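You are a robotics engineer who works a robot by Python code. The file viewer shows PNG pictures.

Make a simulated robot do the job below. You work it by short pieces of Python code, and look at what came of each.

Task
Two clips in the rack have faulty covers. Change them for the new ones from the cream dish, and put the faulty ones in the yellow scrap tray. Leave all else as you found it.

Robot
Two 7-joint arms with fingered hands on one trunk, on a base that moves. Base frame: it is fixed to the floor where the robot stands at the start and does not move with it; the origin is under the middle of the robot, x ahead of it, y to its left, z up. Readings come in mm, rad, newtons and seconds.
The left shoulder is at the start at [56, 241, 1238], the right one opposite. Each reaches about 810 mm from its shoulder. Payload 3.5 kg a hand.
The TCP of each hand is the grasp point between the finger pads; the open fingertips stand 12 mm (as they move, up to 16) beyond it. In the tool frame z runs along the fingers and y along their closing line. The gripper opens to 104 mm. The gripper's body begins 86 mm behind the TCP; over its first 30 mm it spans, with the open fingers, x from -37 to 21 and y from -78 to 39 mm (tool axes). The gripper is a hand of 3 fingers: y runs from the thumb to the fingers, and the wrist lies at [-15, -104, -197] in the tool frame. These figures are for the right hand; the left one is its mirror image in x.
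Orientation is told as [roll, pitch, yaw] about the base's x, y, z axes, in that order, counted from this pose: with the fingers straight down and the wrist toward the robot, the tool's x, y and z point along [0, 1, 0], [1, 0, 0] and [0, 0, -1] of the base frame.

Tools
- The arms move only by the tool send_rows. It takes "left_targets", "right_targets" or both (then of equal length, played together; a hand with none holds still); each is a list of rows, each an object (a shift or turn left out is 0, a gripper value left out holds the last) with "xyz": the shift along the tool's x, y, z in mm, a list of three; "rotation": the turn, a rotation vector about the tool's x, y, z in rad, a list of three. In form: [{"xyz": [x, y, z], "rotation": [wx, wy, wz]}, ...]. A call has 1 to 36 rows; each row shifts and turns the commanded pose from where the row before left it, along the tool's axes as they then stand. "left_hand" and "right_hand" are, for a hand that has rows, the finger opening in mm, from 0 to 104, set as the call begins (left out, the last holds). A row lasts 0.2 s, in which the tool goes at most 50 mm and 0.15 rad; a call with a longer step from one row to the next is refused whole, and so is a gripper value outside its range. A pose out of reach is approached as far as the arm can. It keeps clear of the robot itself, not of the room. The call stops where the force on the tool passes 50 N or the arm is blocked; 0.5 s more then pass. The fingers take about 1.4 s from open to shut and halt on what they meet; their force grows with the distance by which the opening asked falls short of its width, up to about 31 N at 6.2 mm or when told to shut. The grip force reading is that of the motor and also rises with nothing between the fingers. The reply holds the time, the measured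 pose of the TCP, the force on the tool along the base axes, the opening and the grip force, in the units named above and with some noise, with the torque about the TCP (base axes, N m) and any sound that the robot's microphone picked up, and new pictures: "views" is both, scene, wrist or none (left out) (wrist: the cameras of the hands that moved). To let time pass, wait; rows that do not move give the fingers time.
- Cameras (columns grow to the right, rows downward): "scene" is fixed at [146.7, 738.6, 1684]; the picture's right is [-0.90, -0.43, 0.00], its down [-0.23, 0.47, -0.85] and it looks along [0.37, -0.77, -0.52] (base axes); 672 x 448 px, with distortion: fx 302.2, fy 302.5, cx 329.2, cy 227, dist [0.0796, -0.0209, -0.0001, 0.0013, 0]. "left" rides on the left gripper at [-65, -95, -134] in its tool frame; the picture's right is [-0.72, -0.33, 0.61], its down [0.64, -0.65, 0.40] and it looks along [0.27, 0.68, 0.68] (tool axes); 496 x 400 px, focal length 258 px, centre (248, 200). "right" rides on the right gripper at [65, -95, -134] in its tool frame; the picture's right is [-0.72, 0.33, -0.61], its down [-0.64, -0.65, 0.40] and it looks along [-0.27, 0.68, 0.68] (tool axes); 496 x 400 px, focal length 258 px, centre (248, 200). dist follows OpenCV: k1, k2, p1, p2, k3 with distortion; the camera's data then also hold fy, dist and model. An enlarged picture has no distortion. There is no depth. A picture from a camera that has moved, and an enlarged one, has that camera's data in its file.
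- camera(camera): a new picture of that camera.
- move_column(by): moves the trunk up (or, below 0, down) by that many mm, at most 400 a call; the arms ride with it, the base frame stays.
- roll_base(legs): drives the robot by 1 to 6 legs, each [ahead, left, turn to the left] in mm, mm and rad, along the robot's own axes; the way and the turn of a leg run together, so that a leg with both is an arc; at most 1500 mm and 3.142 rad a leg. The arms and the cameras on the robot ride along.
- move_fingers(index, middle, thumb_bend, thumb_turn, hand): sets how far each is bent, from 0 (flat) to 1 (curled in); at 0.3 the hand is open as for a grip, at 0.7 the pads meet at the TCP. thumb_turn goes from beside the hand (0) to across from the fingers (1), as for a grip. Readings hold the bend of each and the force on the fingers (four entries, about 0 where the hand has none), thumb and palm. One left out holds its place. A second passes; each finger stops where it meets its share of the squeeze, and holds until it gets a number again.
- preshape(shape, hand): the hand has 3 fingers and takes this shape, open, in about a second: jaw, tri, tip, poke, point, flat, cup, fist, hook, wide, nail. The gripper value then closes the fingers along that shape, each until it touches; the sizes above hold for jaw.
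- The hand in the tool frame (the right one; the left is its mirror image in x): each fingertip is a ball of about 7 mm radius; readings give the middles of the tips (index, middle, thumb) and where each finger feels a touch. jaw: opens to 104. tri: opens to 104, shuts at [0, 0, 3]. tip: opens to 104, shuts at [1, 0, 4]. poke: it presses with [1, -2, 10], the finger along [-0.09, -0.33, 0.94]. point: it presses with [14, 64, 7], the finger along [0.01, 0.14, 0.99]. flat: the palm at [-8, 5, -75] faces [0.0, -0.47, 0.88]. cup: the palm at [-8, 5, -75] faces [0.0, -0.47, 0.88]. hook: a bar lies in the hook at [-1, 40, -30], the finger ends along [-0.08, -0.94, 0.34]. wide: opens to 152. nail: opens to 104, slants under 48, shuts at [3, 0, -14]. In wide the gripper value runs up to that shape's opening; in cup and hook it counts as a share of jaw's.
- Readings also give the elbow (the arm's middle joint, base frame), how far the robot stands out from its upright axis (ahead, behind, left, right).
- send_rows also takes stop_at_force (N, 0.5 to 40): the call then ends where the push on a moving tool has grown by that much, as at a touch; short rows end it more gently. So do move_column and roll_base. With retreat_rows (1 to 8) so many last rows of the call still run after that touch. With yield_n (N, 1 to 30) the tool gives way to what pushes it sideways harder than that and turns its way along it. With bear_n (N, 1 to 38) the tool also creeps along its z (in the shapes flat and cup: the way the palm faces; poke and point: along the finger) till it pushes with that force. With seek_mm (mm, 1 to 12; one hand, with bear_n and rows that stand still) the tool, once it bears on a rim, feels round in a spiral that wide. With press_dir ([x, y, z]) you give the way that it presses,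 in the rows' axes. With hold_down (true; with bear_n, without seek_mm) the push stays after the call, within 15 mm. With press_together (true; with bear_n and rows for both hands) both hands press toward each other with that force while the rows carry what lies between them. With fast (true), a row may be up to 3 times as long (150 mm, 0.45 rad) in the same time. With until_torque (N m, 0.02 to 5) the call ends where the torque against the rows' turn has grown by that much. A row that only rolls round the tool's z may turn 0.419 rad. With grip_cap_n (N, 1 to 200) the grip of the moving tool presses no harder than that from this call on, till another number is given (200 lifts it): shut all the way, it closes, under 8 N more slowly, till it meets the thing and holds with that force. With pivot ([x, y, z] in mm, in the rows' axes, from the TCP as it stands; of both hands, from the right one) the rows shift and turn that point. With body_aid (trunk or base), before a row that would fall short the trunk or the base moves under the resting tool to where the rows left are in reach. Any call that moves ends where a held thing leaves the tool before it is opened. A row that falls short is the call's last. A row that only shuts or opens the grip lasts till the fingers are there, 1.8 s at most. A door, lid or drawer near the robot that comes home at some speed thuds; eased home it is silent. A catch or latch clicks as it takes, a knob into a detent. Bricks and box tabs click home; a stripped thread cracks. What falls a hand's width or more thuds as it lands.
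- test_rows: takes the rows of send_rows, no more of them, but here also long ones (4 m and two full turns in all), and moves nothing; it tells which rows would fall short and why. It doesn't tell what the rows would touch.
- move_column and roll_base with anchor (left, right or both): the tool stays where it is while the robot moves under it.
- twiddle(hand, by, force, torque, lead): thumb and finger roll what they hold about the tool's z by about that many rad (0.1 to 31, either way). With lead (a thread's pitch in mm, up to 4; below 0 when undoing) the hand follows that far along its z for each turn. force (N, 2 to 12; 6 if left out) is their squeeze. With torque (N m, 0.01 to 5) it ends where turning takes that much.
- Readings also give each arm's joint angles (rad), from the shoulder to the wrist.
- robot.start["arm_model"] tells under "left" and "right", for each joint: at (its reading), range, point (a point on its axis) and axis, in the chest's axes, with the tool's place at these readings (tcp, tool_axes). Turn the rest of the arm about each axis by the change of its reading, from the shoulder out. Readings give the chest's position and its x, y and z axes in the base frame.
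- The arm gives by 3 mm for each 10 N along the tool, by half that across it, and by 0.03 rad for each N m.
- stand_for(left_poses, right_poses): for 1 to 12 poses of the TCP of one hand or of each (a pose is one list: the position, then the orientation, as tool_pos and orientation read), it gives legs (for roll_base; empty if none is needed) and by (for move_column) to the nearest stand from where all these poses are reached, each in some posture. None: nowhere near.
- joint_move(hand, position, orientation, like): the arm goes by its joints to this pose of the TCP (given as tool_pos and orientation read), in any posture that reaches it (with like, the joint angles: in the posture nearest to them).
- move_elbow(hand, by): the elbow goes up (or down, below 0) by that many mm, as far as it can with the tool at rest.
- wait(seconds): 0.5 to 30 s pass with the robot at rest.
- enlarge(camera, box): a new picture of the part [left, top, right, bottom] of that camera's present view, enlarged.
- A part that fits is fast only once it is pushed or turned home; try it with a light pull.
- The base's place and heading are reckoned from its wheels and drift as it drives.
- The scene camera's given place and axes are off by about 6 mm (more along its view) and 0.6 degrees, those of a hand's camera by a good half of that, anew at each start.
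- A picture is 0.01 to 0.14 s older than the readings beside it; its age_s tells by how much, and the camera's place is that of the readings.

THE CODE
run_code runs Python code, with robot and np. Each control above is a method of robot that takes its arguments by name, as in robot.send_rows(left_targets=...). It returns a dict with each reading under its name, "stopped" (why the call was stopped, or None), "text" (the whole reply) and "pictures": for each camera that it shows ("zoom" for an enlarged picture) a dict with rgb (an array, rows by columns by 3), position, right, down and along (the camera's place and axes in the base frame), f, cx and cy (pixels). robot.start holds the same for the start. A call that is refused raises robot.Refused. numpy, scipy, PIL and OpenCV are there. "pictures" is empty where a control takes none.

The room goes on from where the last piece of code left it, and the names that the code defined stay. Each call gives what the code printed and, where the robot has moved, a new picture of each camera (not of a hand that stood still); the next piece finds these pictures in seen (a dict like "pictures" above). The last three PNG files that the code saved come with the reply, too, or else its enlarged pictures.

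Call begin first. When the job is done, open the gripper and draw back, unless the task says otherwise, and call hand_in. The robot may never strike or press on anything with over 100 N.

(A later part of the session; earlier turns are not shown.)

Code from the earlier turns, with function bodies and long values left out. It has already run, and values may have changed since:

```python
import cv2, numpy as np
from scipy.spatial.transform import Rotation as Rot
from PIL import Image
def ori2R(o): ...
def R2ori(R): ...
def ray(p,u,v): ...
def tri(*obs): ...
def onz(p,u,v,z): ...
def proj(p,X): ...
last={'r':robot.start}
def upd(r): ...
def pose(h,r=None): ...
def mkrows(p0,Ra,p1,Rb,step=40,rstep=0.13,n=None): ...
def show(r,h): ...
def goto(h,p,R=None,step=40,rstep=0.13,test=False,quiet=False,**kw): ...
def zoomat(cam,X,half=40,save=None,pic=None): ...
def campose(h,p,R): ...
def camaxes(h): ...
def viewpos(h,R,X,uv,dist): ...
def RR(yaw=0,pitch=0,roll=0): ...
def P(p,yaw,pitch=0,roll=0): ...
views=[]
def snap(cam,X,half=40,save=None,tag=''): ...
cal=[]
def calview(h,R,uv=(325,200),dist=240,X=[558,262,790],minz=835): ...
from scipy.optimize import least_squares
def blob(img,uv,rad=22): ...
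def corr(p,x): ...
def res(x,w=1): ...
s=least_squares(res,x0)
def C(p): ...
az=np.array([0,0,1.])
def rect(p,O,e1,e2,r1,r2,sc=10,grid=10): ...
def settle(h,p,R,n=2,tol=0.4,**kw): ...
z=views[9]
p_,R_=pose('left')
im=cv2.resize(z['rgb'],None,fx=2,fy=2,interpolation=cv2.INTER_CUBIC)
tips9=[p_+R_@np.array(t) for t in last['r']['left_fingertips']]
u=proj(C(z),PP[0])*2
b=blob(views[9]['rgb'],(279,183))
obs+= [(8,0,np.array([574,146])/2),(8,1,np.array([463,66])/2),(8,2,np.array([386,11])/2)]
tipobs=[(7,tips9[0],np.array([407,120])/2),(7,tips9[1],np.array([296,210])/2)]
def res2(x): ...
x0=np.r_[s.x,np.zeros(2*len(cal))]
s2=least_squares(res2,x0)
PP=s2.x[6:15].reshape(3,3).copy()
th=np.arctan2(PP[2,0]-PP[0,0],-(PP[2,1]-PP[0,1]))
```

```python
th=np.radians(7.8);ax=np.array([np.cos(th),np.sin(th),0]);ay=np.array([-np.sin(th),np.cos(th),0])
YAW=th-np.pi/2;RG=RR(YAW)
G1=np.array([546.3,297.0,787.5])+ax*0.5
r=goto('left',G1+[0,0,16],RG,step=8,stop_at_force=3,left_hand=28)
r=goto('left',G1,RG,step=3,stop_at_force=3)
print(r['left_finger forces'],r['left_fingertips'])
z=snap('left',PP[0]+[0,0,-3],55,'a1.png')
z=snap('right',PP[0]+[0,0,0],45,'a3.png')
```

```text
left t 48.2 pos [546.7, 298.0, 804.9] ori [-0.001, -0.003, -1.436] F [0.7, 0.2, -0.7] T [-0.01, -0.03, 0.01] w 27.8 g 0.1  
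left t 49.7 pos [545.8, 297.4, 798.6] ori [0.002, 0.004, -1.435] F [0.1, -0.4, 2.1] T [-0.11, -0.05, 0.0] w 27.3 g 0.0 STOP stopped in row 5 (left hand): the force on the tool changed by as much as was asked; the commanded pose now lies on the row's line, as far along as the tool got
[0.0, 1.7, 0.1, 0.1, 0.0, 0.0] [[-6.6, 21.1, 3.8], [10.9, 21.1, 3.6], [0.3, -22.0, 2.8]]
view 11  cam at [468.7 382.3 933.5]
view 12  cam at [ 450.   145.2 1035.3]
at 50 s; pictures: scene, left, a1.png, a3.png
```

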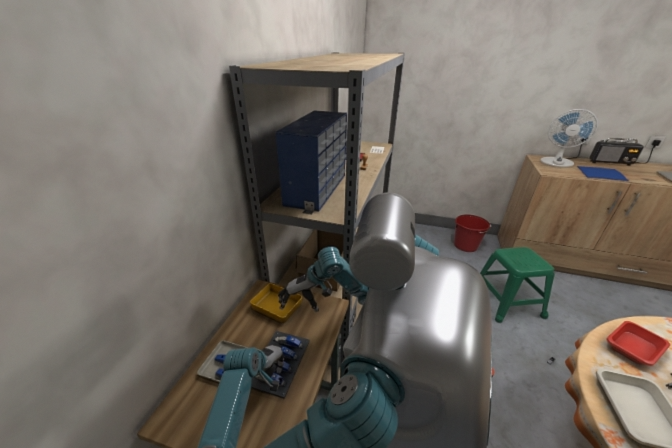

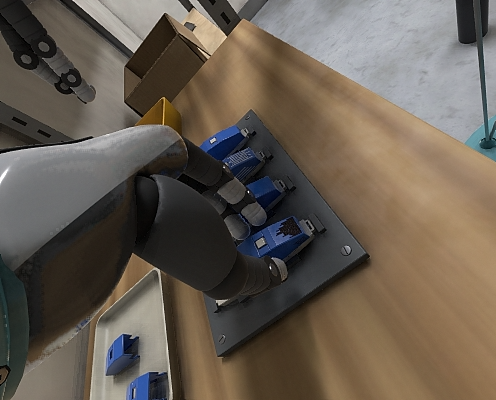

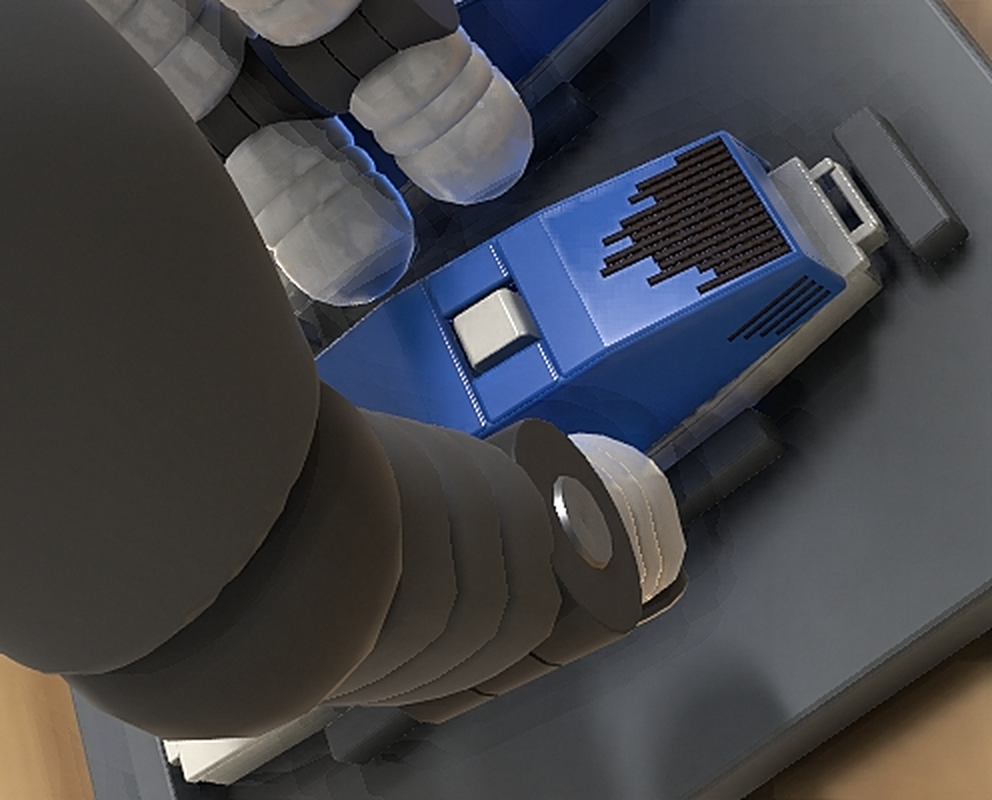

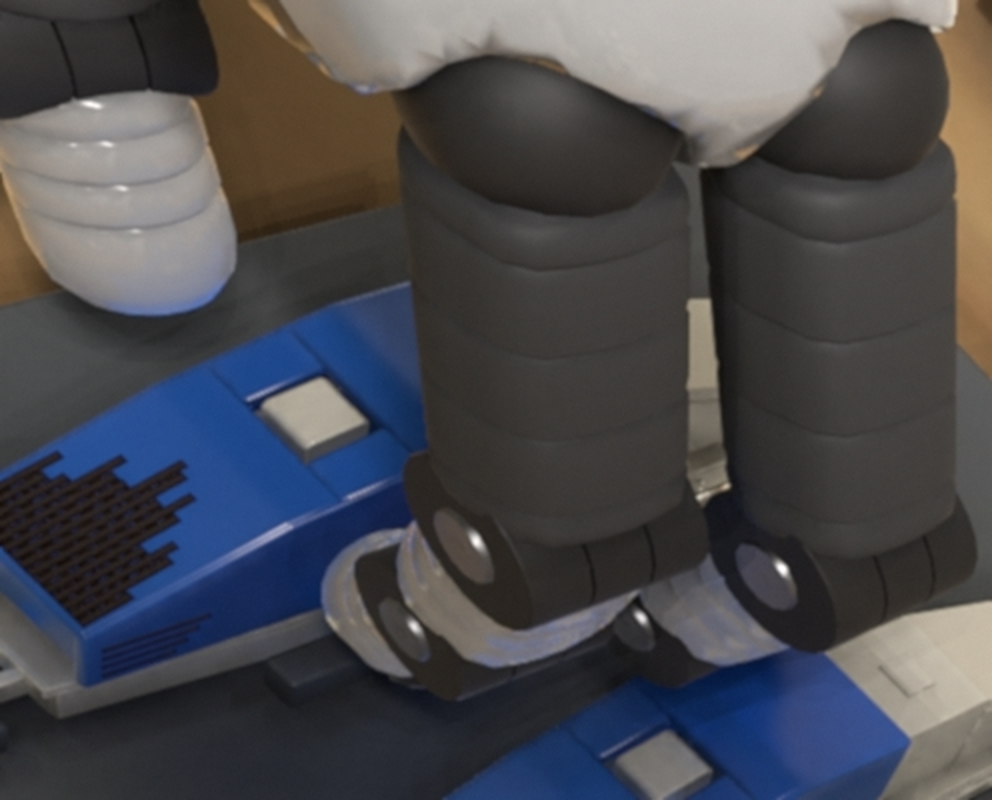

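```python
goto('left',[560,290,880],RG)
Rv=ori2R([-0.73,0,-0.8])
goto('left',[565,255,895],Rv,test=True)
goto('left',[565,255,895],Rv,stop_at_force=10)
def prof(tag):
    r=upd(robot.wait(seconds=0.5));p_,R_=pose('left')
    z=zoomat('right',p_-R_[:,2]*15,75)
    im=rect(z,p_,R_[:,1],-R_[:,2],(-70,70),(-20,70),sc=5)
    for t in r['left_fingertips']:
        cv2.circle(im,(int((t[1]+70)*5),int((70+t[2])*5)),35,(255,0,255),1)
    cv2.putText(im,tag,(20,40),0,0.8,(255,255,255),2)
    print(tag,r['left_width'],r['left_fingertips'],r['left_bend'])
    return im
def grip(h,w,n=2,**kw):
    return upd(robot.send_rows(**{h+'_targets':[{'xyz':[0,0,0]}]*n,h+'_hand':w},**kw))
ims=[prof('jaw28')]
for sh in ['tip','nail','tri']:
    upd(robot.preshape(shape=sh,hand='left'));grip('left',28,6)
    ims.append(prof(sh+'28'))
Image.fromarray(np.vstack([np.hstack(ims[:2]),np.hstack(ims[2:])])).save('a1.png')
```

```text
left t 50.7 pos [559.6, 291.6, 878.3] ori [0.001, 0.005, -1.435] F [0.4, 0.6, 0.0] T [-0.03, 0.05, 0.0] w 27.0 g 0.1  
every row is in reach
left fingertips at the last pose, as now bent (base frame): [[576.0, 234.0, 896.0], [585.0, 243.0, 885.0], [549.0, 269.0, 893.0]]
left t 52.7 pos [566.7, 254.1, 895.0] ori [-0.736, -0.006, -0.796] F [0.9, 0.6, -0.1] T [0.0, 0.01, -0.05] w 27.0 g 0.1  
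jaw28 27.0 [[-6.6, 21.1, 3.8], [10.9, 21.1, 3.6], [0.3, -22.0, 2.8]] [0.59, 0.59, 0.6, 1.0]
tip28 25.3 [[-0.4, 20.9, 3.9], [9.2, -4.3, -47.0], [-0.2, -21.8, 3.4]] [0.59, 0.93, 0.6, 1.0]
nail28 27.7 [[-2.5, 21.1, -14.4], [9.2, -4.3, -47.0], [-1.6, -22.4, -14.9]] [0.71, 0.93, 0.5, 1.0]
tri28 26.0 [[-8.3, 20.1, 4.5], [8.8, 21.0, 3.1], [1.3, -22.4, 3.3]] [0.59, 0.59, 0.61, 1.0]
at 65 s; pictures: scene, left, a1.png
```

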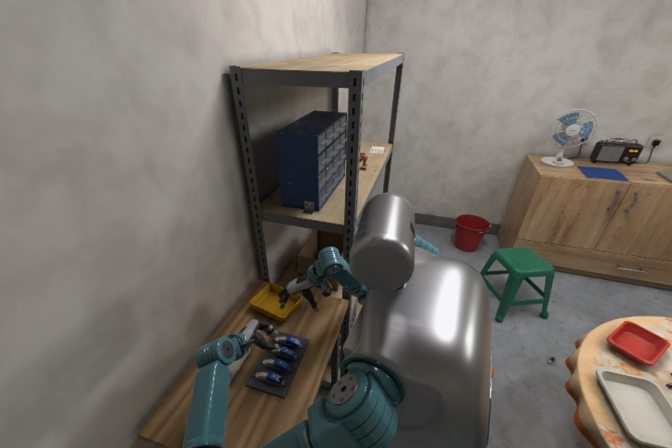

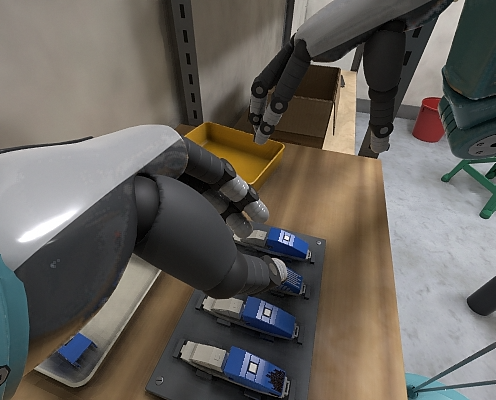

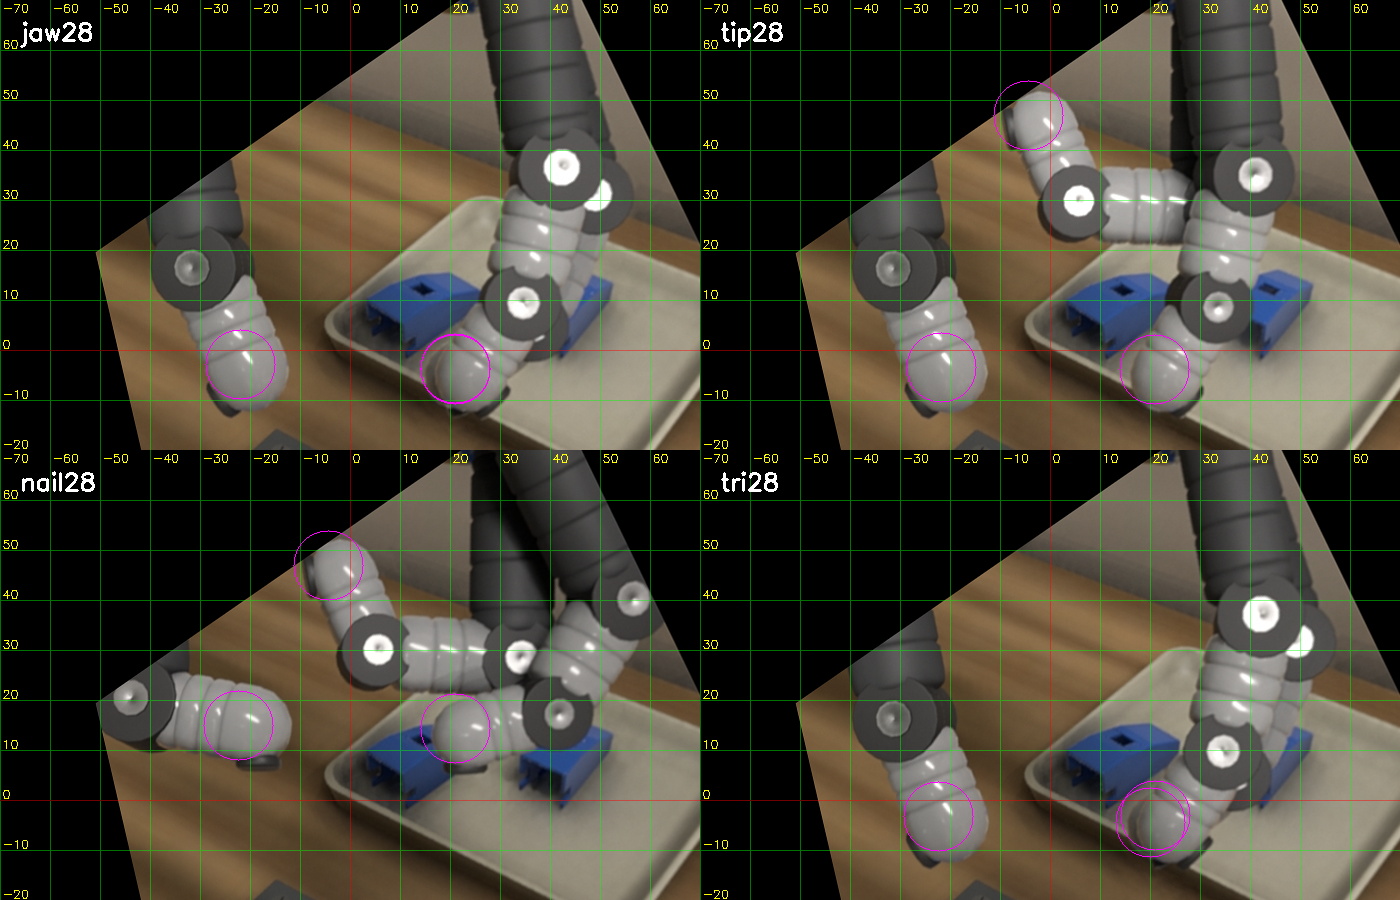

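```python
upd(robot.preshape(shape='tip',hand='left'));grip('left',27,6)
G1=np.array([546.3,297.0,792.0])+ay*1.2
goto('left',G1+[0,0,50],RG)
goto('left',G1+[0,0,22],RG)
settle('left',G1+[0,0,22],RG)
print(last['r']['left_fingertips'])
z=snap('left',PP[0]+[0,0,8],55)
print(onz(C(z),*blob(z['rgb'],tuple(int(a) for a in proj(C(z),PP[0])))[0],795))
r=goto('left',G1,RG,step=3,stop_at_force=2.5)
print(r['left_finger forces'],r['left_fingertips'])
z=snap('left',PP[0]+[0,0,-3],55,'a1.png')
z=snap('right',PP[0]+[0,0,0],45,'a3.png')
```

```text
left t 70.9 pos [545.3, 297.7, 842.6] ori [-0.001, -0.006, -1.435] F [0.4, 0.0, 0.2] T [0.02, -0.02, -0.03] w 26.4 g 0.0  
left t 71.5 pos [545.1, 298.2, 813.5] ori [-0.007, 0.002, -1.434] F [-0.3, -0.1, -0.5] T [-0.02, -0.04, -0.03] w 26.4 g 0.1  
left t 73.3 pos [544.3, 300.5, 814.4] ori [0.006, 0.0, -1.437] F [-0.3, -0.2, 0.1] T [0.0, 0.0, 0.03] w 26.4 g 0.1  
[[0.2, 20.0, 4.1], [8.7, -4.0, -46.9], [-0.5, -21.0, 2.8]]
view 13  cam at [466.1 384.5 948.5]
[543.85 298.59 795.  ]
left t 75.3 pos [545.8, 297.1, 793.4] ori [-0.004, -0.003, -1.436] F [-0.2, -0.1, 0.0] T [0.0, -0.03, 0.01] w 26.4 g 0.0  
[0.0, 0.1, 0.1, 0.0, 0.0, 0.0] [[0.2, 20.0, 4.1], [8.7, -4.0, -46.9], [-0.5, -21.0, 2.8]]
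view 14  cam at [469.3 382.5 927.6]
view 15  cam at [ 450.1  145.3 1035.3]
at 75 s; pictures: scene, left, a1.png, a3.png
```

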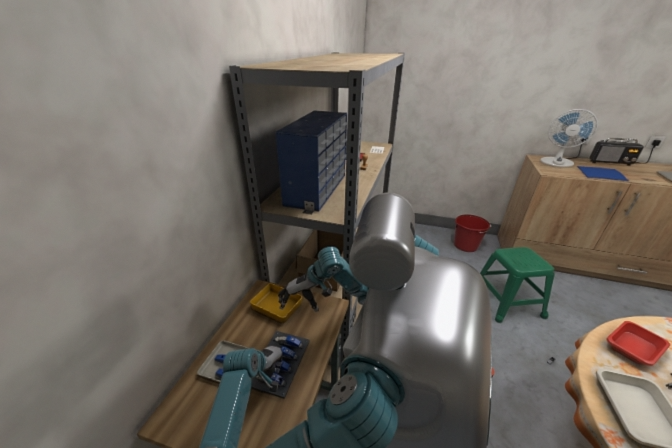

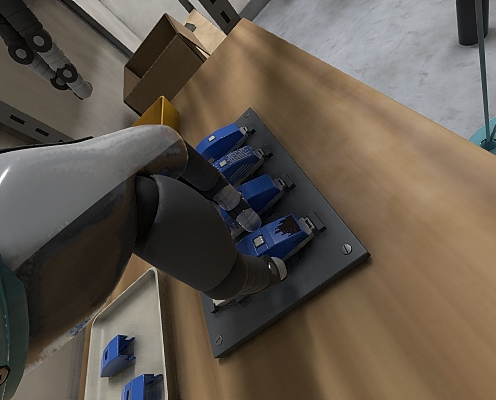

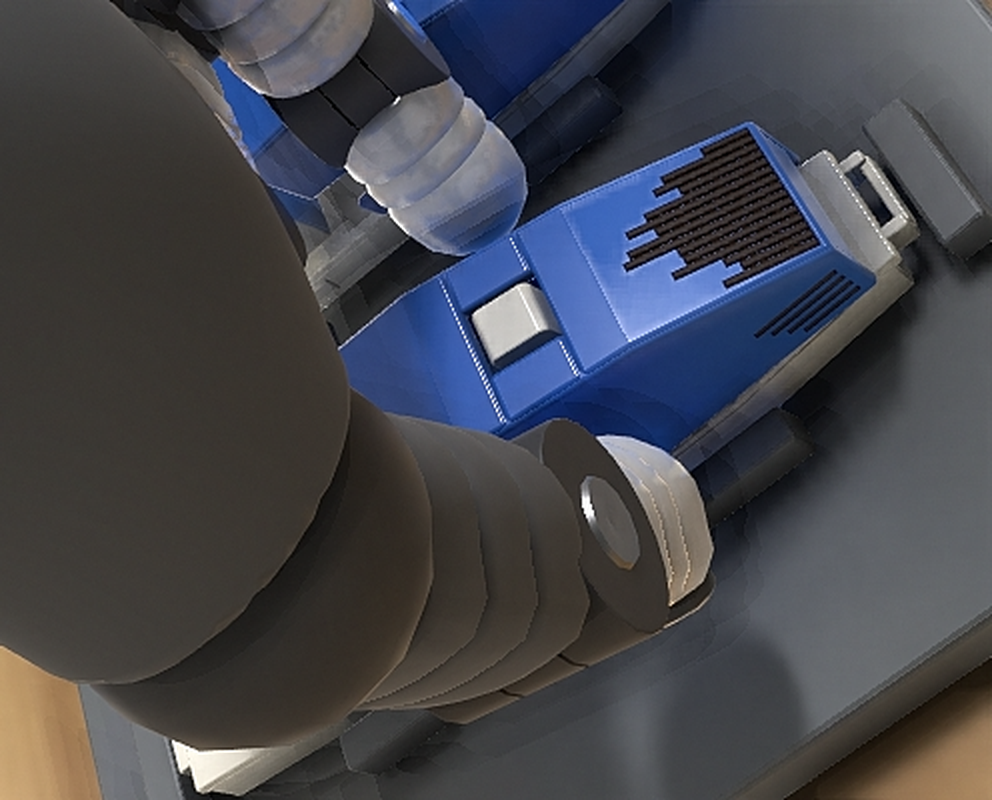

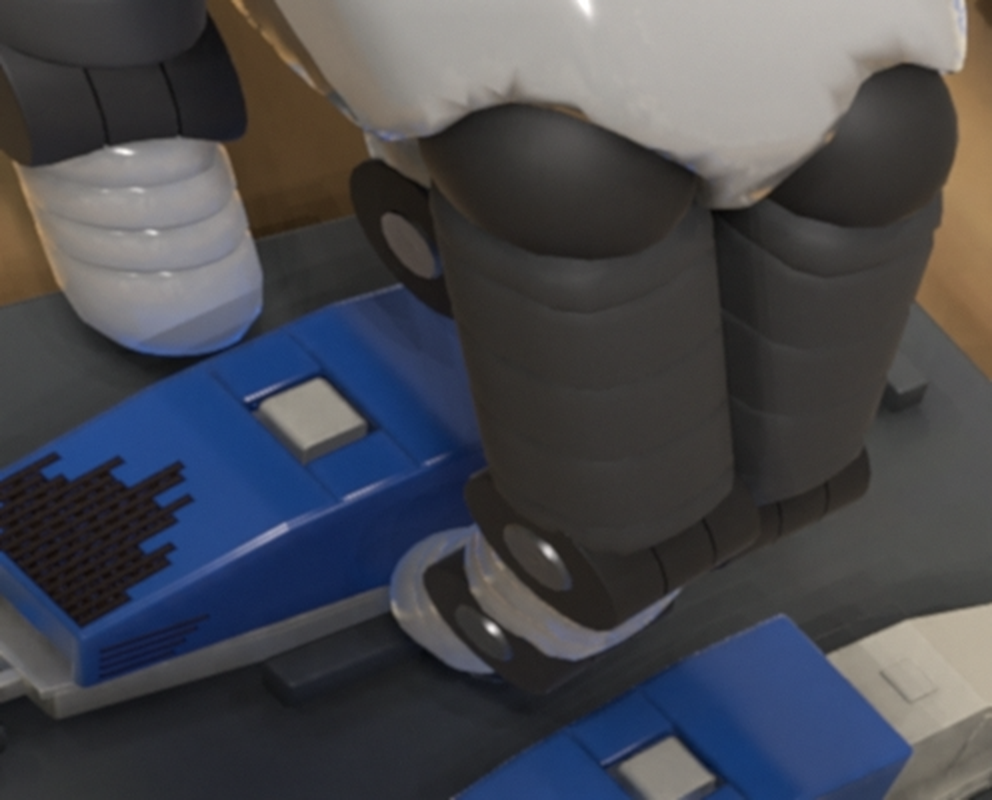

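```python
def rel(h,d,n=1,rot=(0,0,0),quiet=False,**kw):
    # d in base axes
    p0,Ra=pose(h)
    rows=[{'xyz':[float(x) for x in Ra.T@np.array(d,float)/n],'rotation':[float(x) for x in Ra.T@np.array(rot,float)/n]}]*n
    r=upd(robot.send_rows(**{h+'_targets':rows},**kw))
    if not quiet: show(r,h);print('    fingers',r[h+'_finger forces'],r[h+'_fingertips'])
    return r
def postrel(z,uv=None,zp=795.5,P=None):
    q=C(z)
    if uv is None: uv=blob(z['rgb'],tuple(int(a) for a in proj(q,P)))[0]
    X=onz(q,*uv,zp);p_,R_=pose('left');print('post',X,'in tool',R_.T@(X-p_));return X
postrel(views[14],P=PP[0])
r=rel('left',[0,0,-3],3,stop_at_force=2.5)
z=snap('left',PP[0]+[0,0,-3],55);postrel(z,P=PP[0])
r=grip('left',0,4,grip_cap_n=6);show(r,'left');print(r['text'])
z=snap('left',PP[0]+[0,0,-3],55,'a1.png');postrel(z,P=PP[0])
z=snap('right',PP[0]+[0,0,0],45,'a3.png')
```

```text
post [543.37 298.09 795.5 ] in tool [-2.28 -1.3  -2.09]
left t 76.6 pos [546.7, 297.4, 790.3] ori [-0.004, -0.003, -1.436] F [0.1, -0.3, 0.0] T [0.02, -0.02, 0.0] w 26.4 g 0.0  
    fingers [0.0, 0.0, 0.1, 0.0, 0.0, 0.0] [[0.2, 20.0, 4.1], [8.7, -4.0, -46.9], [-0.5, -21.0, 2.8]]
view 16  cam at [470.3 383.2 925.1]
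post [545.18 298.48 795.5 ] in tool [-1.38 -1.25 -5.2 ]
left t 78.3 pos [546.8, 297.5, 790.4] ori [-0.004, -0.003, -1.436] F [-0.2, -0.4, 0.2] T [-0.03, 0.0, 0.01] w 16.2 g 6.0  
time_s: 78.3
left_tool_pos: [546.8, 297.5, 790.4]
left_orientation: [-0.004, -0.003, -1.436]
left_wrist_force: [-0.2, -0.4, 0.2]
left_mean force: [0.01, 0.1, -0.03]
left_torque: [-0.03, 0.0, 0.01]
left_width: 16.2
left_grip_force: 6.0
left_shape: tip
left_bend: [0.63, 0.98, 0.64, 1.0]
left_finger forces: [4.7, 0.0, 0.0, 0.1, 4.7, 0.0]
left_fingertips: [[0.3, 14.5, 3.7], [9.1, -2.9, -53.7], [0.0, -14.7, 3.1]]
left_touch: [[0.8, 9.1, 3.9], -, [0.5, -8.2, 2.7]]
left_joint angles: [1.033, 0.761, -1.218, 2.007, 1.255, -1.004, -0.358]
left_elbow: [405.8, 643.2, 987.9]
right_tool_pos: [562.2, 112.0, 901.1]
right_orientation: [-0.002, -0.008, 0.308]
right_wrist_force: [-0.4, 0.0, -0.1]
right_mean force: [-0.09, 0.14, -0.15]
right_torque: [0.0, 0.03, 0.01]
right_width: 103.7
right_grip_force: 0.0
right_shape: jaw
right_bend: [0.3, 0.3, 0.3, 0.97]
right_finger forces: [0.0, 0.0, 0.0, 0.1, 0.0, 0.0]
right_fingertips: [[6.3, 57.9, 2.5], [-10.5, 59.0, 4.0], [-0.3, -59.2, 2.2]]
right_joint angles: [0.634, 0.262, -0.553, 2.428, 0.3, -2.009, 0.503]
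right_elbow: [375.2, -86.3, 883.3]
left joints allow a turn about the tool's z of: [3.142, -1.745]
trunk travel left (down, up): [-235.0, 519.0]
robot x, y, heading: [137.6, 213.4, 0.002]
stands out: [499.0, 240.0, 498.0, 374.0]
chest position: [206.5, 216.3, 1141.4]
chest axes: [[0.9827, 0.0034, -0.1852], [-0.0035, 1.0, 0.0], [0.1852, 0.0006, 0.9827]]
view 17  cam at [470.3 383.2 925.2]
post [545.75 295.97 795.5 ] in tool [-1.26  1.39 -5.09]
view 18  cam at [ 450.1  145.3 1035.3]
at 78 s; pictures: scene, left, a1.png, a3.png
```

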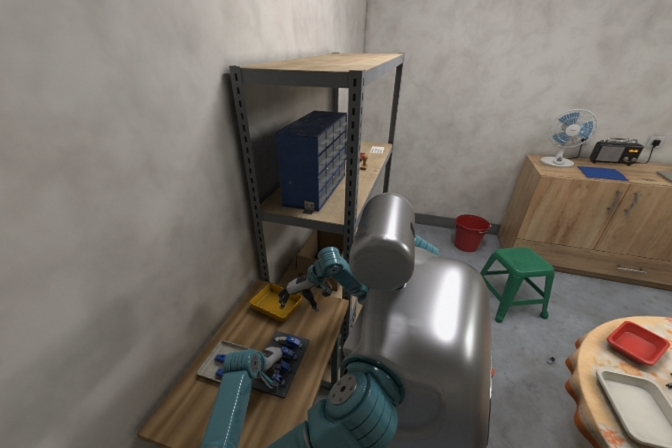

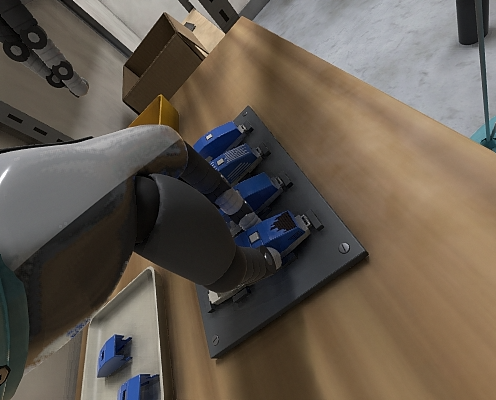

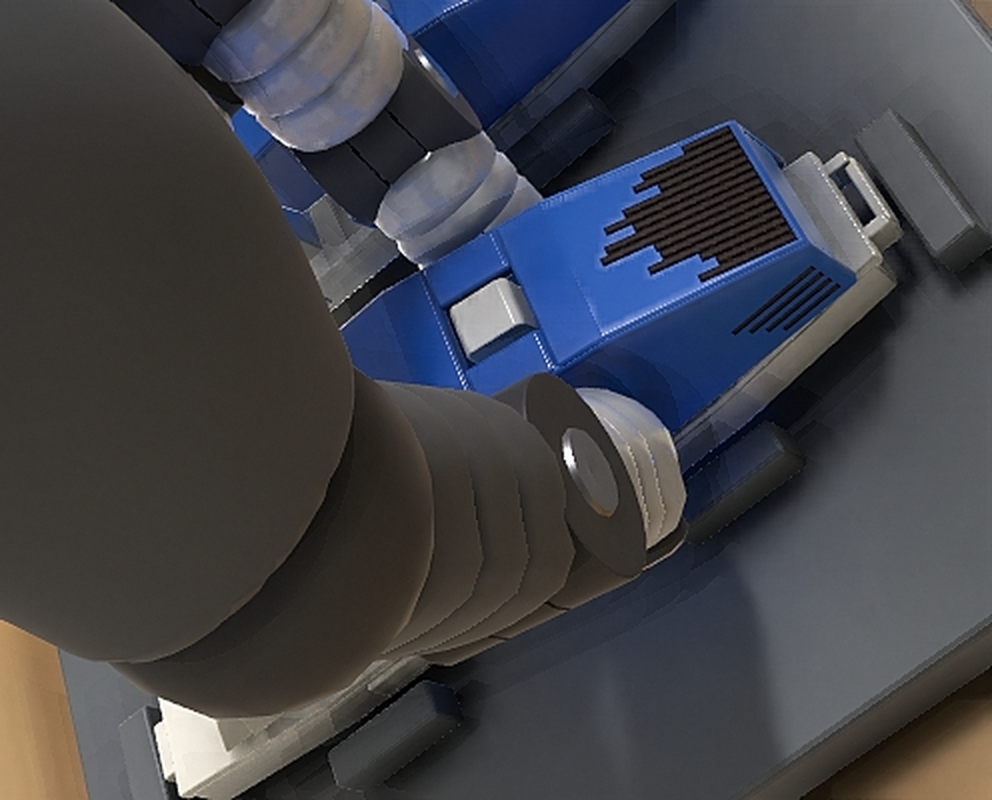

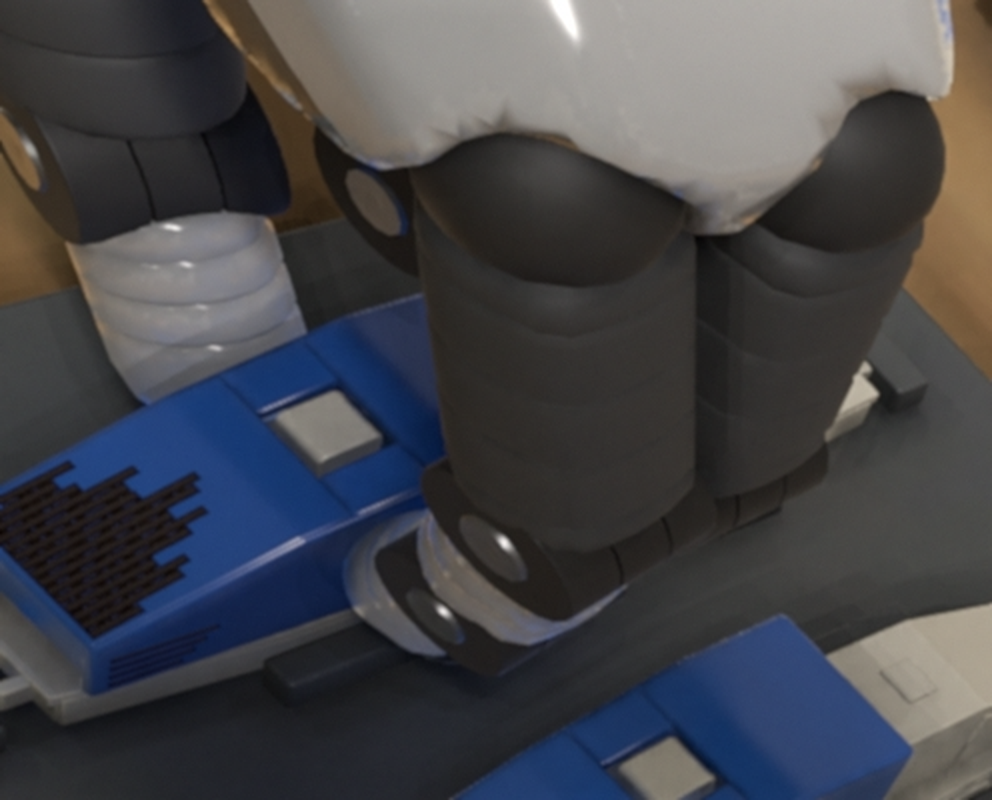

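```python
r=rel('left',ay*1.5,2)
z=snap('left',PP[0]+[0,0,-3],55);postrel(z,P=PP[0])
r=rel('left',[0,0,6],6,stop_at_force=6)
r=upd(robot.wait(seconds=1));print(r['left_mean force'],r['left_tool_pos'])
z=snap('left',PP[0]+[0,0,-3],55,'a1.png')
z=snap('right',PP[0]+[0,0,0],55,'a3.png')
```

```text
left t 79.1 pos [546.9, 298.7, 790.4] ori [-0.004, -0.003, -1.436] F [0.0, -0.4, 0.2] T [-0.02, 0.02, 0.0] w 16.3 g 5.7  
    fingers [5.0, 0.0, 0.0, 0.1, 4.9, 0.0] [[0.3, 14.5, 3.7], [9.0, -3.1, -58.1], [0.0, -14.7, 3.1]]
view 19  cam at [471.4 384.4 924.6]
post [546.78 297.68 795.5 ] in tool [-0.27  1.01 -5.1 ]
left t 80.8 pos [547.6, 299.0, 796.9] ori [-0.004, -0.003, -1.436] F [-0.1, 0.4, -0.1] T [-0.03, -0.02, -0.03] w 16.3 g 6.5  
    fingers [4.9, 0.0, 0.0, 0.1, 4.9, 0.1] [[0.3, 14.5, 3.7], [9.0, -3.1, -58.1], [0.0, -14.7, 3.1]]
[-0.32, -0.03, -0.14] [547.6, 299.1, 796.8]
view 20  cam at [469.6 384.2 931.1]
view 21  cam at [ 450.   145.3 1035.3]
at 82 s; pictures: scene, left, a1.png, a3.png
```

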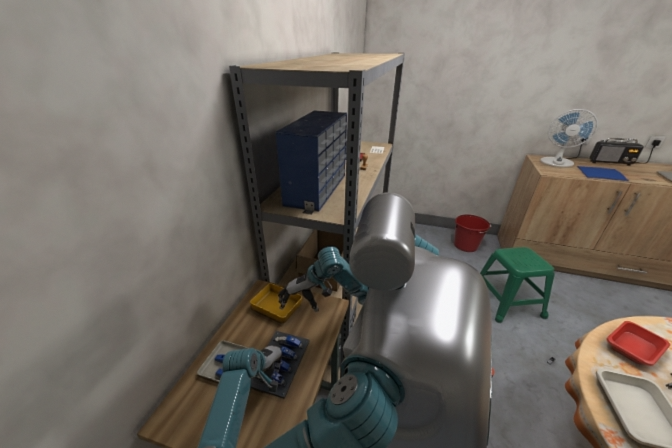

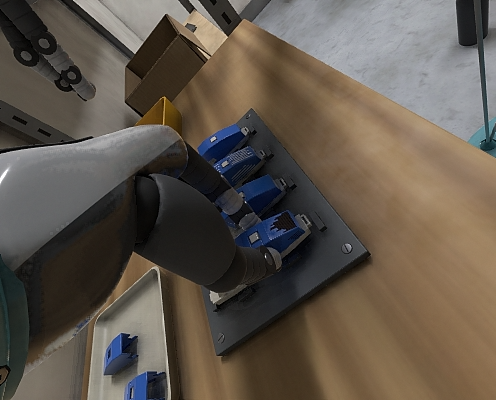

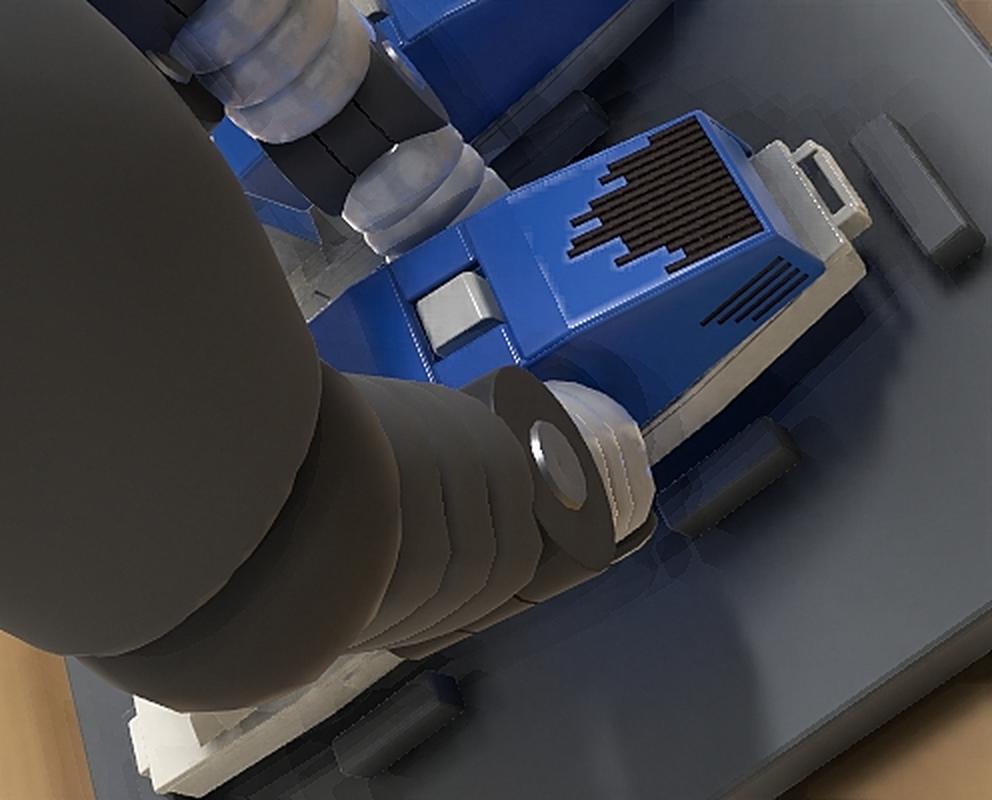

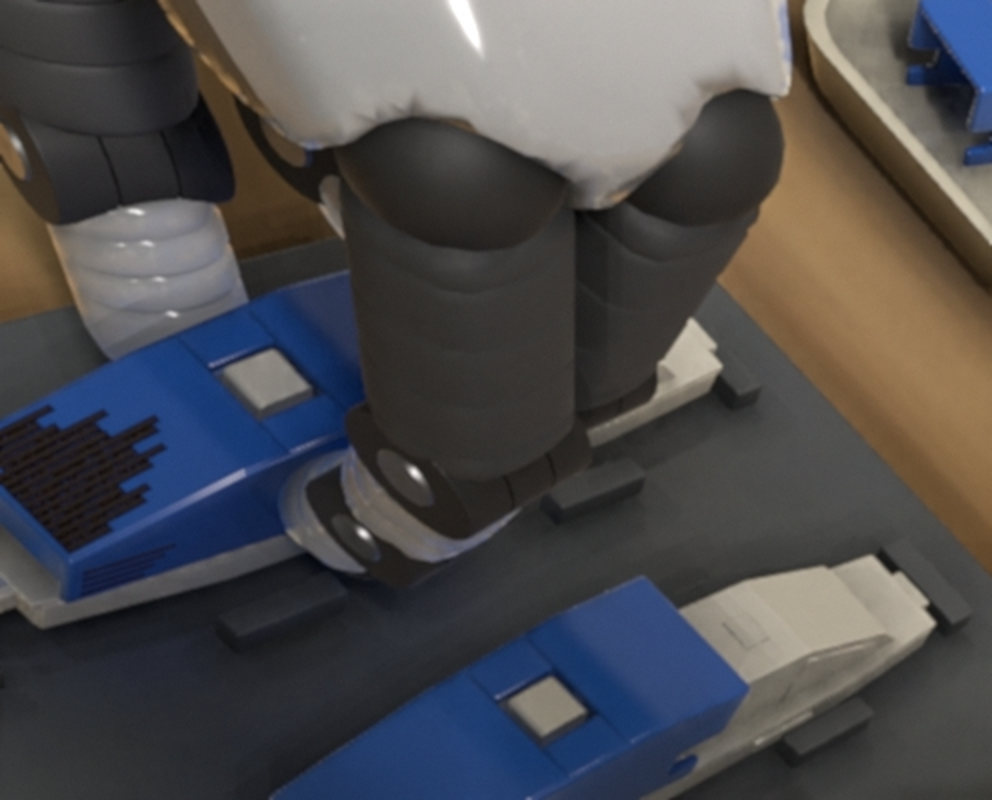

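```python
r=rel('left',[-0.8,-0.3,-4],4,stop_at_force=2)
r=rel('left',[0,0,-3.5],7,stop_at_force=1.5)
z=snap('left',PP[0]+[0,0,-3],55,'a1.png');postrel(z,P=PP[0])
r=grip('left',26,3);show(r,'left')
z=snap('left',PP[0]+[0,0,-3],55,'a2.png');postrel(z,P=PP[0])
```

```text
left t 82.9 pos [547.9, 298.4, 792.5] ori [-0.004, -0.003, -1.436] F [0.2, 0.1, 0.4] T [0.0, -0.03, 0.0] w 16.3 g 6.2  
    fingers [4.8, 0.0, 0.0, 0.0, 4.8, 0.0] [[0.3, 14.5, 3.7], [9.0, -3.1, -58.1], [0.0, -14.7, 3.1]]
left t 85.1 pos [546.9, 299.3, 788.3] ori [-0.004, -0.003, -1.436] F [0.7, -0.8, 1.2] T [-0.02, -0.02, 0.0] w 16.7 g 5.6 STOP stopped in row 7 (left hand): the force on the tool changed by as much as was asked; the commanded pose now lies on the row's line, as far along as the tool got
    fingers [5.1, 0.1, 0.0, 0.0, 5.1, 0.1] [[-0.1, 15.1, 4.0], [9.0, -3.1, -58.1], [0.0, -14.7, 3.1]]
view 22  cam at [469.8 383.5 924. ]
post [544.93 297.39 795.5 ] in tool [-2.24  1.65 -7.19]
left t 86.7 pos [546.5, 298.9, 790.2] ori [-0.004, -0.003, -1.436] F [-0.1, 0.4, 0.5] T [-0.02, 0.02, 0.03] w 26.3 g 0.1  
view 23  cam at [470.6 384.2 924.1]
post [545.57 298.07 795.5 ] in tool [-1.05  0.72 -5.29]
at 87 s; pictures: scene, left, a1.png, a2.png
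```

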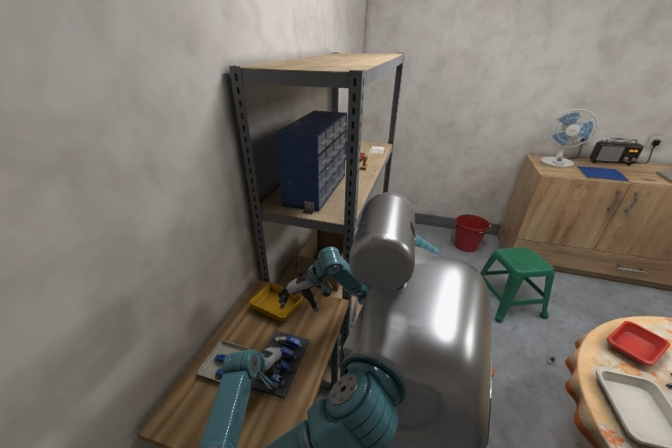

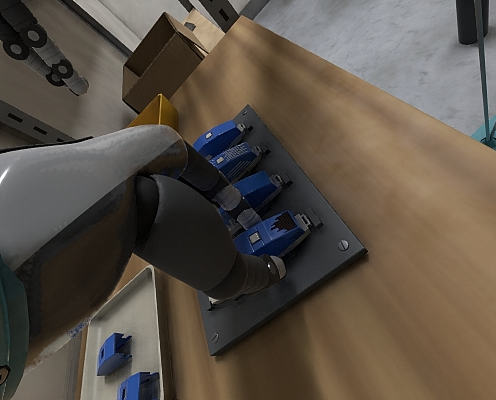

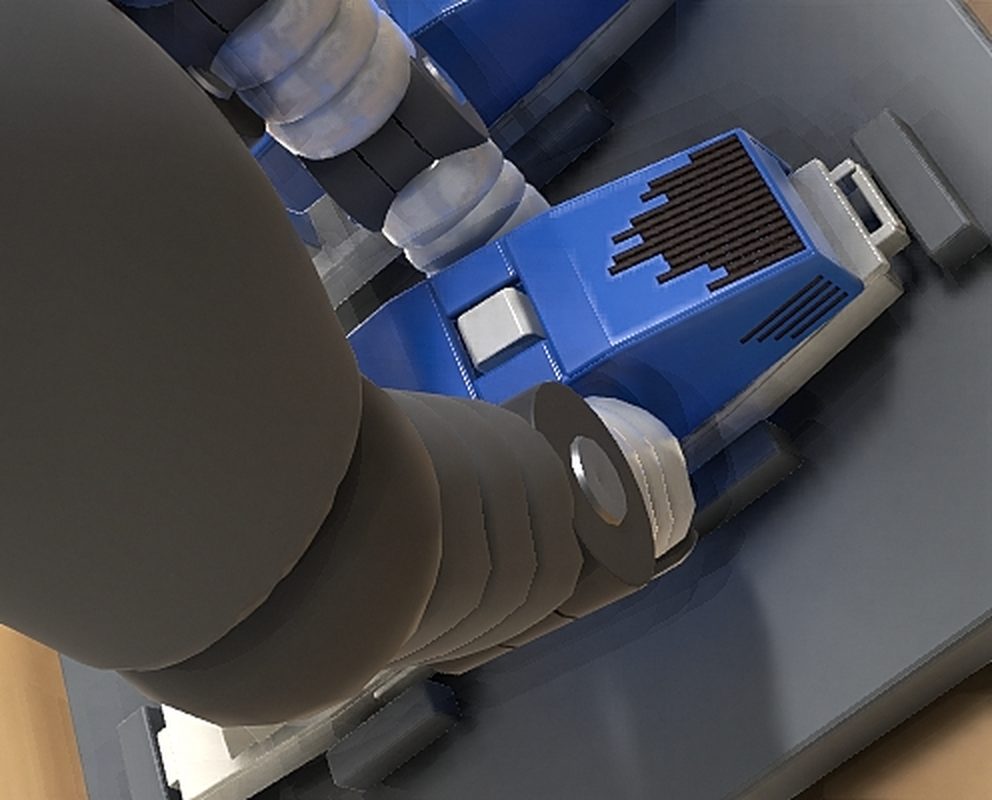

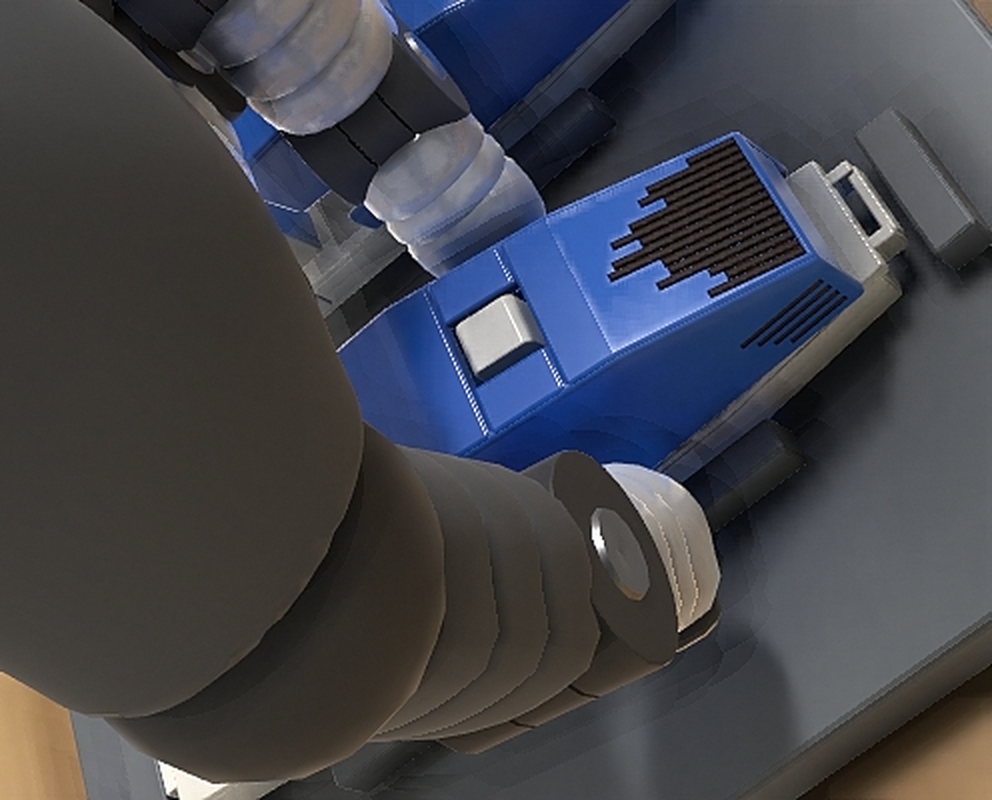

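```python
P1=np.array([545.6,298.0,795.5])
r=upd(robot.preshape(shape='poke',hand='right'));print(r['right_fingertips'],r['right_bend'])
def Rlean(yaw,lean,pitch=0):  # lean>0: the hand's body leans toward +ax
    return Rot.from_rotvec(ay*lean).as_matrix()@RR(yaw,pitch)
PK=np.array([1,-2,3.])
for yaw,lean in [(th+np.pi/2,0.35),(th+np.pi/2,0.5),(th+np.pi/2,0.65),(th+1.2,0.6)]:
    R=Rlean(yaw,lean);X=P1+ax*31+az*(-7+7)
    p=X-R@PK
    print(yaw,lean,p,'wrist',p+R@np.array([-15,-104,-197]))
    p0,Ra=pose('right')
    rows=mkrows(p0,Ra,p+[30,-20,90],R)+mkrows(p+[30,-20,90],R,p,R,step=15)
    print(len(rows),robot.test_rows(right_targets=rows)['text'])
```

```text
[[0.5, 5.3, 4.3], [-8.5, -4.0, -41.8], [12.0, 0.8, -37.4]] [0.68, 0.9, 1.0, 0.92]
1.7069320084504542 0.35 [577.99 304.46 797.98] wrist [672.99 212.5  977.89]
19 every row is in reach
right fingertips at the last pose, as now bent (base frame): [[574.0, 310.0, 796.0], [600.0, 304.0, 836.0], [579.0, 306.0, 839.0]]
1.7069320084504542 0.5 [578.34 304.5  797.65] wrist [699.07 216.07 963.35]
19 every row is in reach
right fingertips at the last pose, as now bent (base frame): [[574.0, 310.0, 796.0], [606.0, 305.0, 831.0], [585.0, 307.0, 838.0]]
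1.7069320084504542 0.65 [578.63 304.54 797.28] wrist [722.69 219.31 945.03]
19 every row is in reach
right fingertips at the last pose, as now bent (base frame): [[573.0, 310.0, 796.0], [610.0, 306.0, 827.0], [590.0, 308.0, 836.0]]
1.3361356816555576 0.6 [579.14 304.11 797.04] wrist [683.86 215.13 973.02]
17 every row is in reach
right fingertips at the last pose, as now bent (base frame): [[576.0, 310.0, 795.0], [608.0, 302.0, 829.0], [590.0, 312.0, 836.0]]
at 88 s; pictures: scene, right
```

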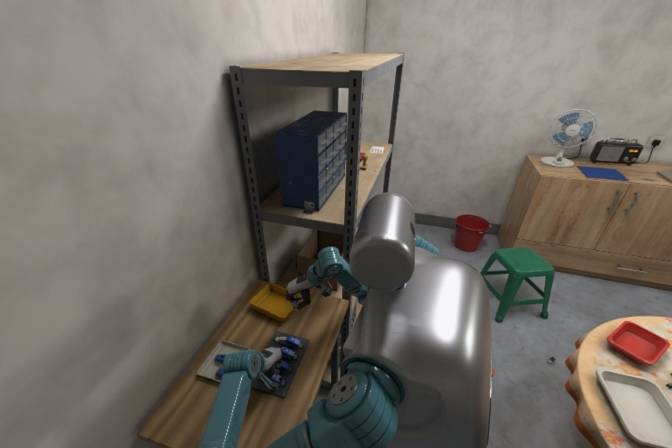

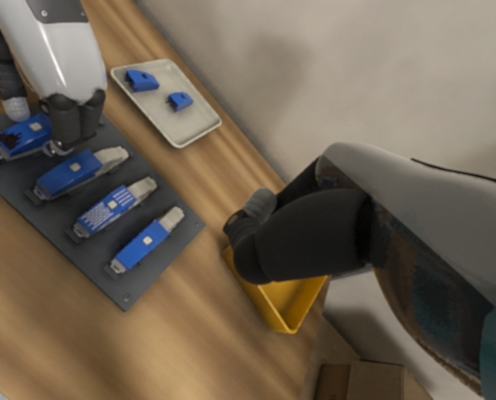

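```python
RL=Rlean(YAW,-0.35)
r=rel('left',[0,0,30],3,stop_at_force=3)
goto('left',P1+ax*(-25)+ay*50+az*70,RL)
r=upd(robot.preshape(shape='point',hand='right'));print(r['right_fingertips'],r['right_bend'])
TIPR=np.array(r['right_fingertips'][0])
RP=Rlean(th+np.pi/2,0.12,0.14)
def rtcp(X,R=None): 
    R=RP if R is None else R
    return np.array(X)-R@TIPR
tgt=rtcp(P1+ax*31+az*50);print(tgt)
p0,Ra=pose('right');rows=mkrows(p0,Ra,tgt,RP,step=20,rstep=0.1);print(len(rows),robot.test_rows(right_targets=rows)['text'])
for i in range(0,len(rows),4):
    r=upd(robot.send_rows(right_targets=rows[i:i+4]));print(r['right_tool_pos'],r['right_elbow'],r['right_wrist_force'],r['stopped'])
    e=r['right_elbow']
    if r['stopped'] or np.hypot(e[0]-487,e[1]+165)<115: print('halt');break
```

```text
left t 90.0 pos [546.9, 299.3, 818.9] ori [-0.004, -0.003, -1.436] F [-0.3, 0.0, -0.4] T [0.0, -0.01, 0.02] w 26.3 g 0.0  
    fingers [0.0, 0.1, 0.0, 0.0, 0.1, 0.0] [[-1.9, 19.8, 4.3], [8.9, -4.0, -47.1], [-0.3, -21.3, 3.2]]
left t 91.1 pos [514.4, 343.5, 867.6] ori [0.347, 0.001, -1.426] F [0.5, -0.3, -0.5] T [-0.02, 0.02, -0.01] w 26.3 g 0.1  
[[13.1, 63.0, 0.2], [-8.9, -8.0, -50.1], [19.2, 33.2, -28.4]] [0.29, 0.96, 1.0, 0.64]
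[598.73 242.34 852.86]
15 every row is in reach
right fingertips at the last pose, as now bent (base frame): [[575.0, 303.0, 847.0], [613.0, 244.0, 904.0], [578.0, 278.0, 879.0]]
[570.3, 148.0, 890.2] [403.2, -107.3, 903.7] [0.3, -0.3, -0.1] None
halt
at 94 s; pictures: scene, right, left
```

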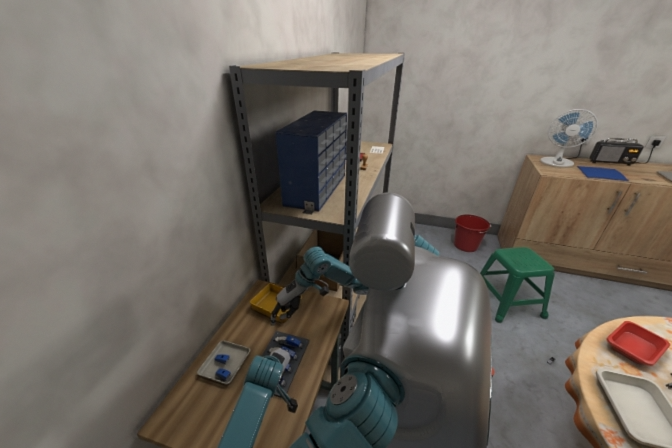

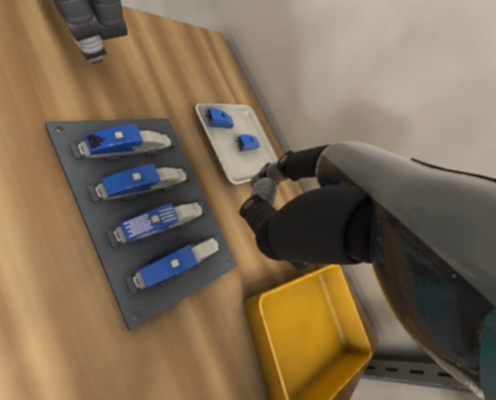

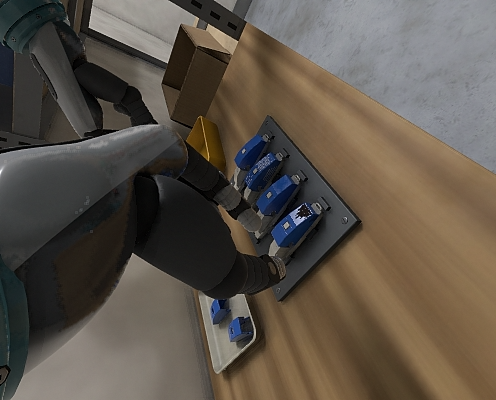

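```python
r=upd(robot.roll_base(legs=[[0,120,0]]));show(r,'left');show(r,'right');print(r['robot x, y, heading'],r['right_elbow'])
def safe_right(tgt,R,step=20,rstep=0.1,k=4,**kw):
    p0,Ra=pose('right');rows=mkrows(p0,Ra,tgt,R,step=step,rstep=rstep)
    t=robot.test_rows(right_targets=rows[:36])['text'];print(len(rows),t.split('\n')[0])
    for i in range(0,len(rows),k):
        r=upd(robot.send_rows(right_targets=rows[i:i+k],**kw));print(r['right_tool_pos'],'elbow',r['right_elbow'],r['right_wrist_force'],r['stopped'])
        e=r['right_elbow']
        if r['stopped'] or np.hypot(e[0]-487,e[1]+165)<115: print('halt');return r
    return r
r=safe_right(tgt,RP)
```

```text
left t 95.4 pos [514.4, 458.8, 866.3] ori [0.345, 0.003, -1.432] F [0.5, 0.7, 0.7] T [-0.02, 0.01, -0.02] w 26.3 g 0.1  
right t 95.4 pos [570.9, 262.8, 889.4] ori [0.007, 0.047, 0.672] F [-0.3, -0.4, -0.7] T [-0.02, -0.01, -0.01] w 96.0 g 0.1  
[142.4, 331.6, 0.001] [403.3, 8.9, 905.8]
11 every row is in reach
[580.1, 255.4, 876.6] elbow [411.0, -5.6, 920.9] [-0.1, -0.3, 0.9] None
[590.3, 248.5, 863.0] elbow [430.7, -0.5, 936.1] [-0.7, 0.7, 0.4] None
[598.9, 241.9, 852.7] elbow [450.6, 2.5, 958.6] [-0.4, 0.1, -0.7] None
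at 99 s; pictures: scene, right, left
```

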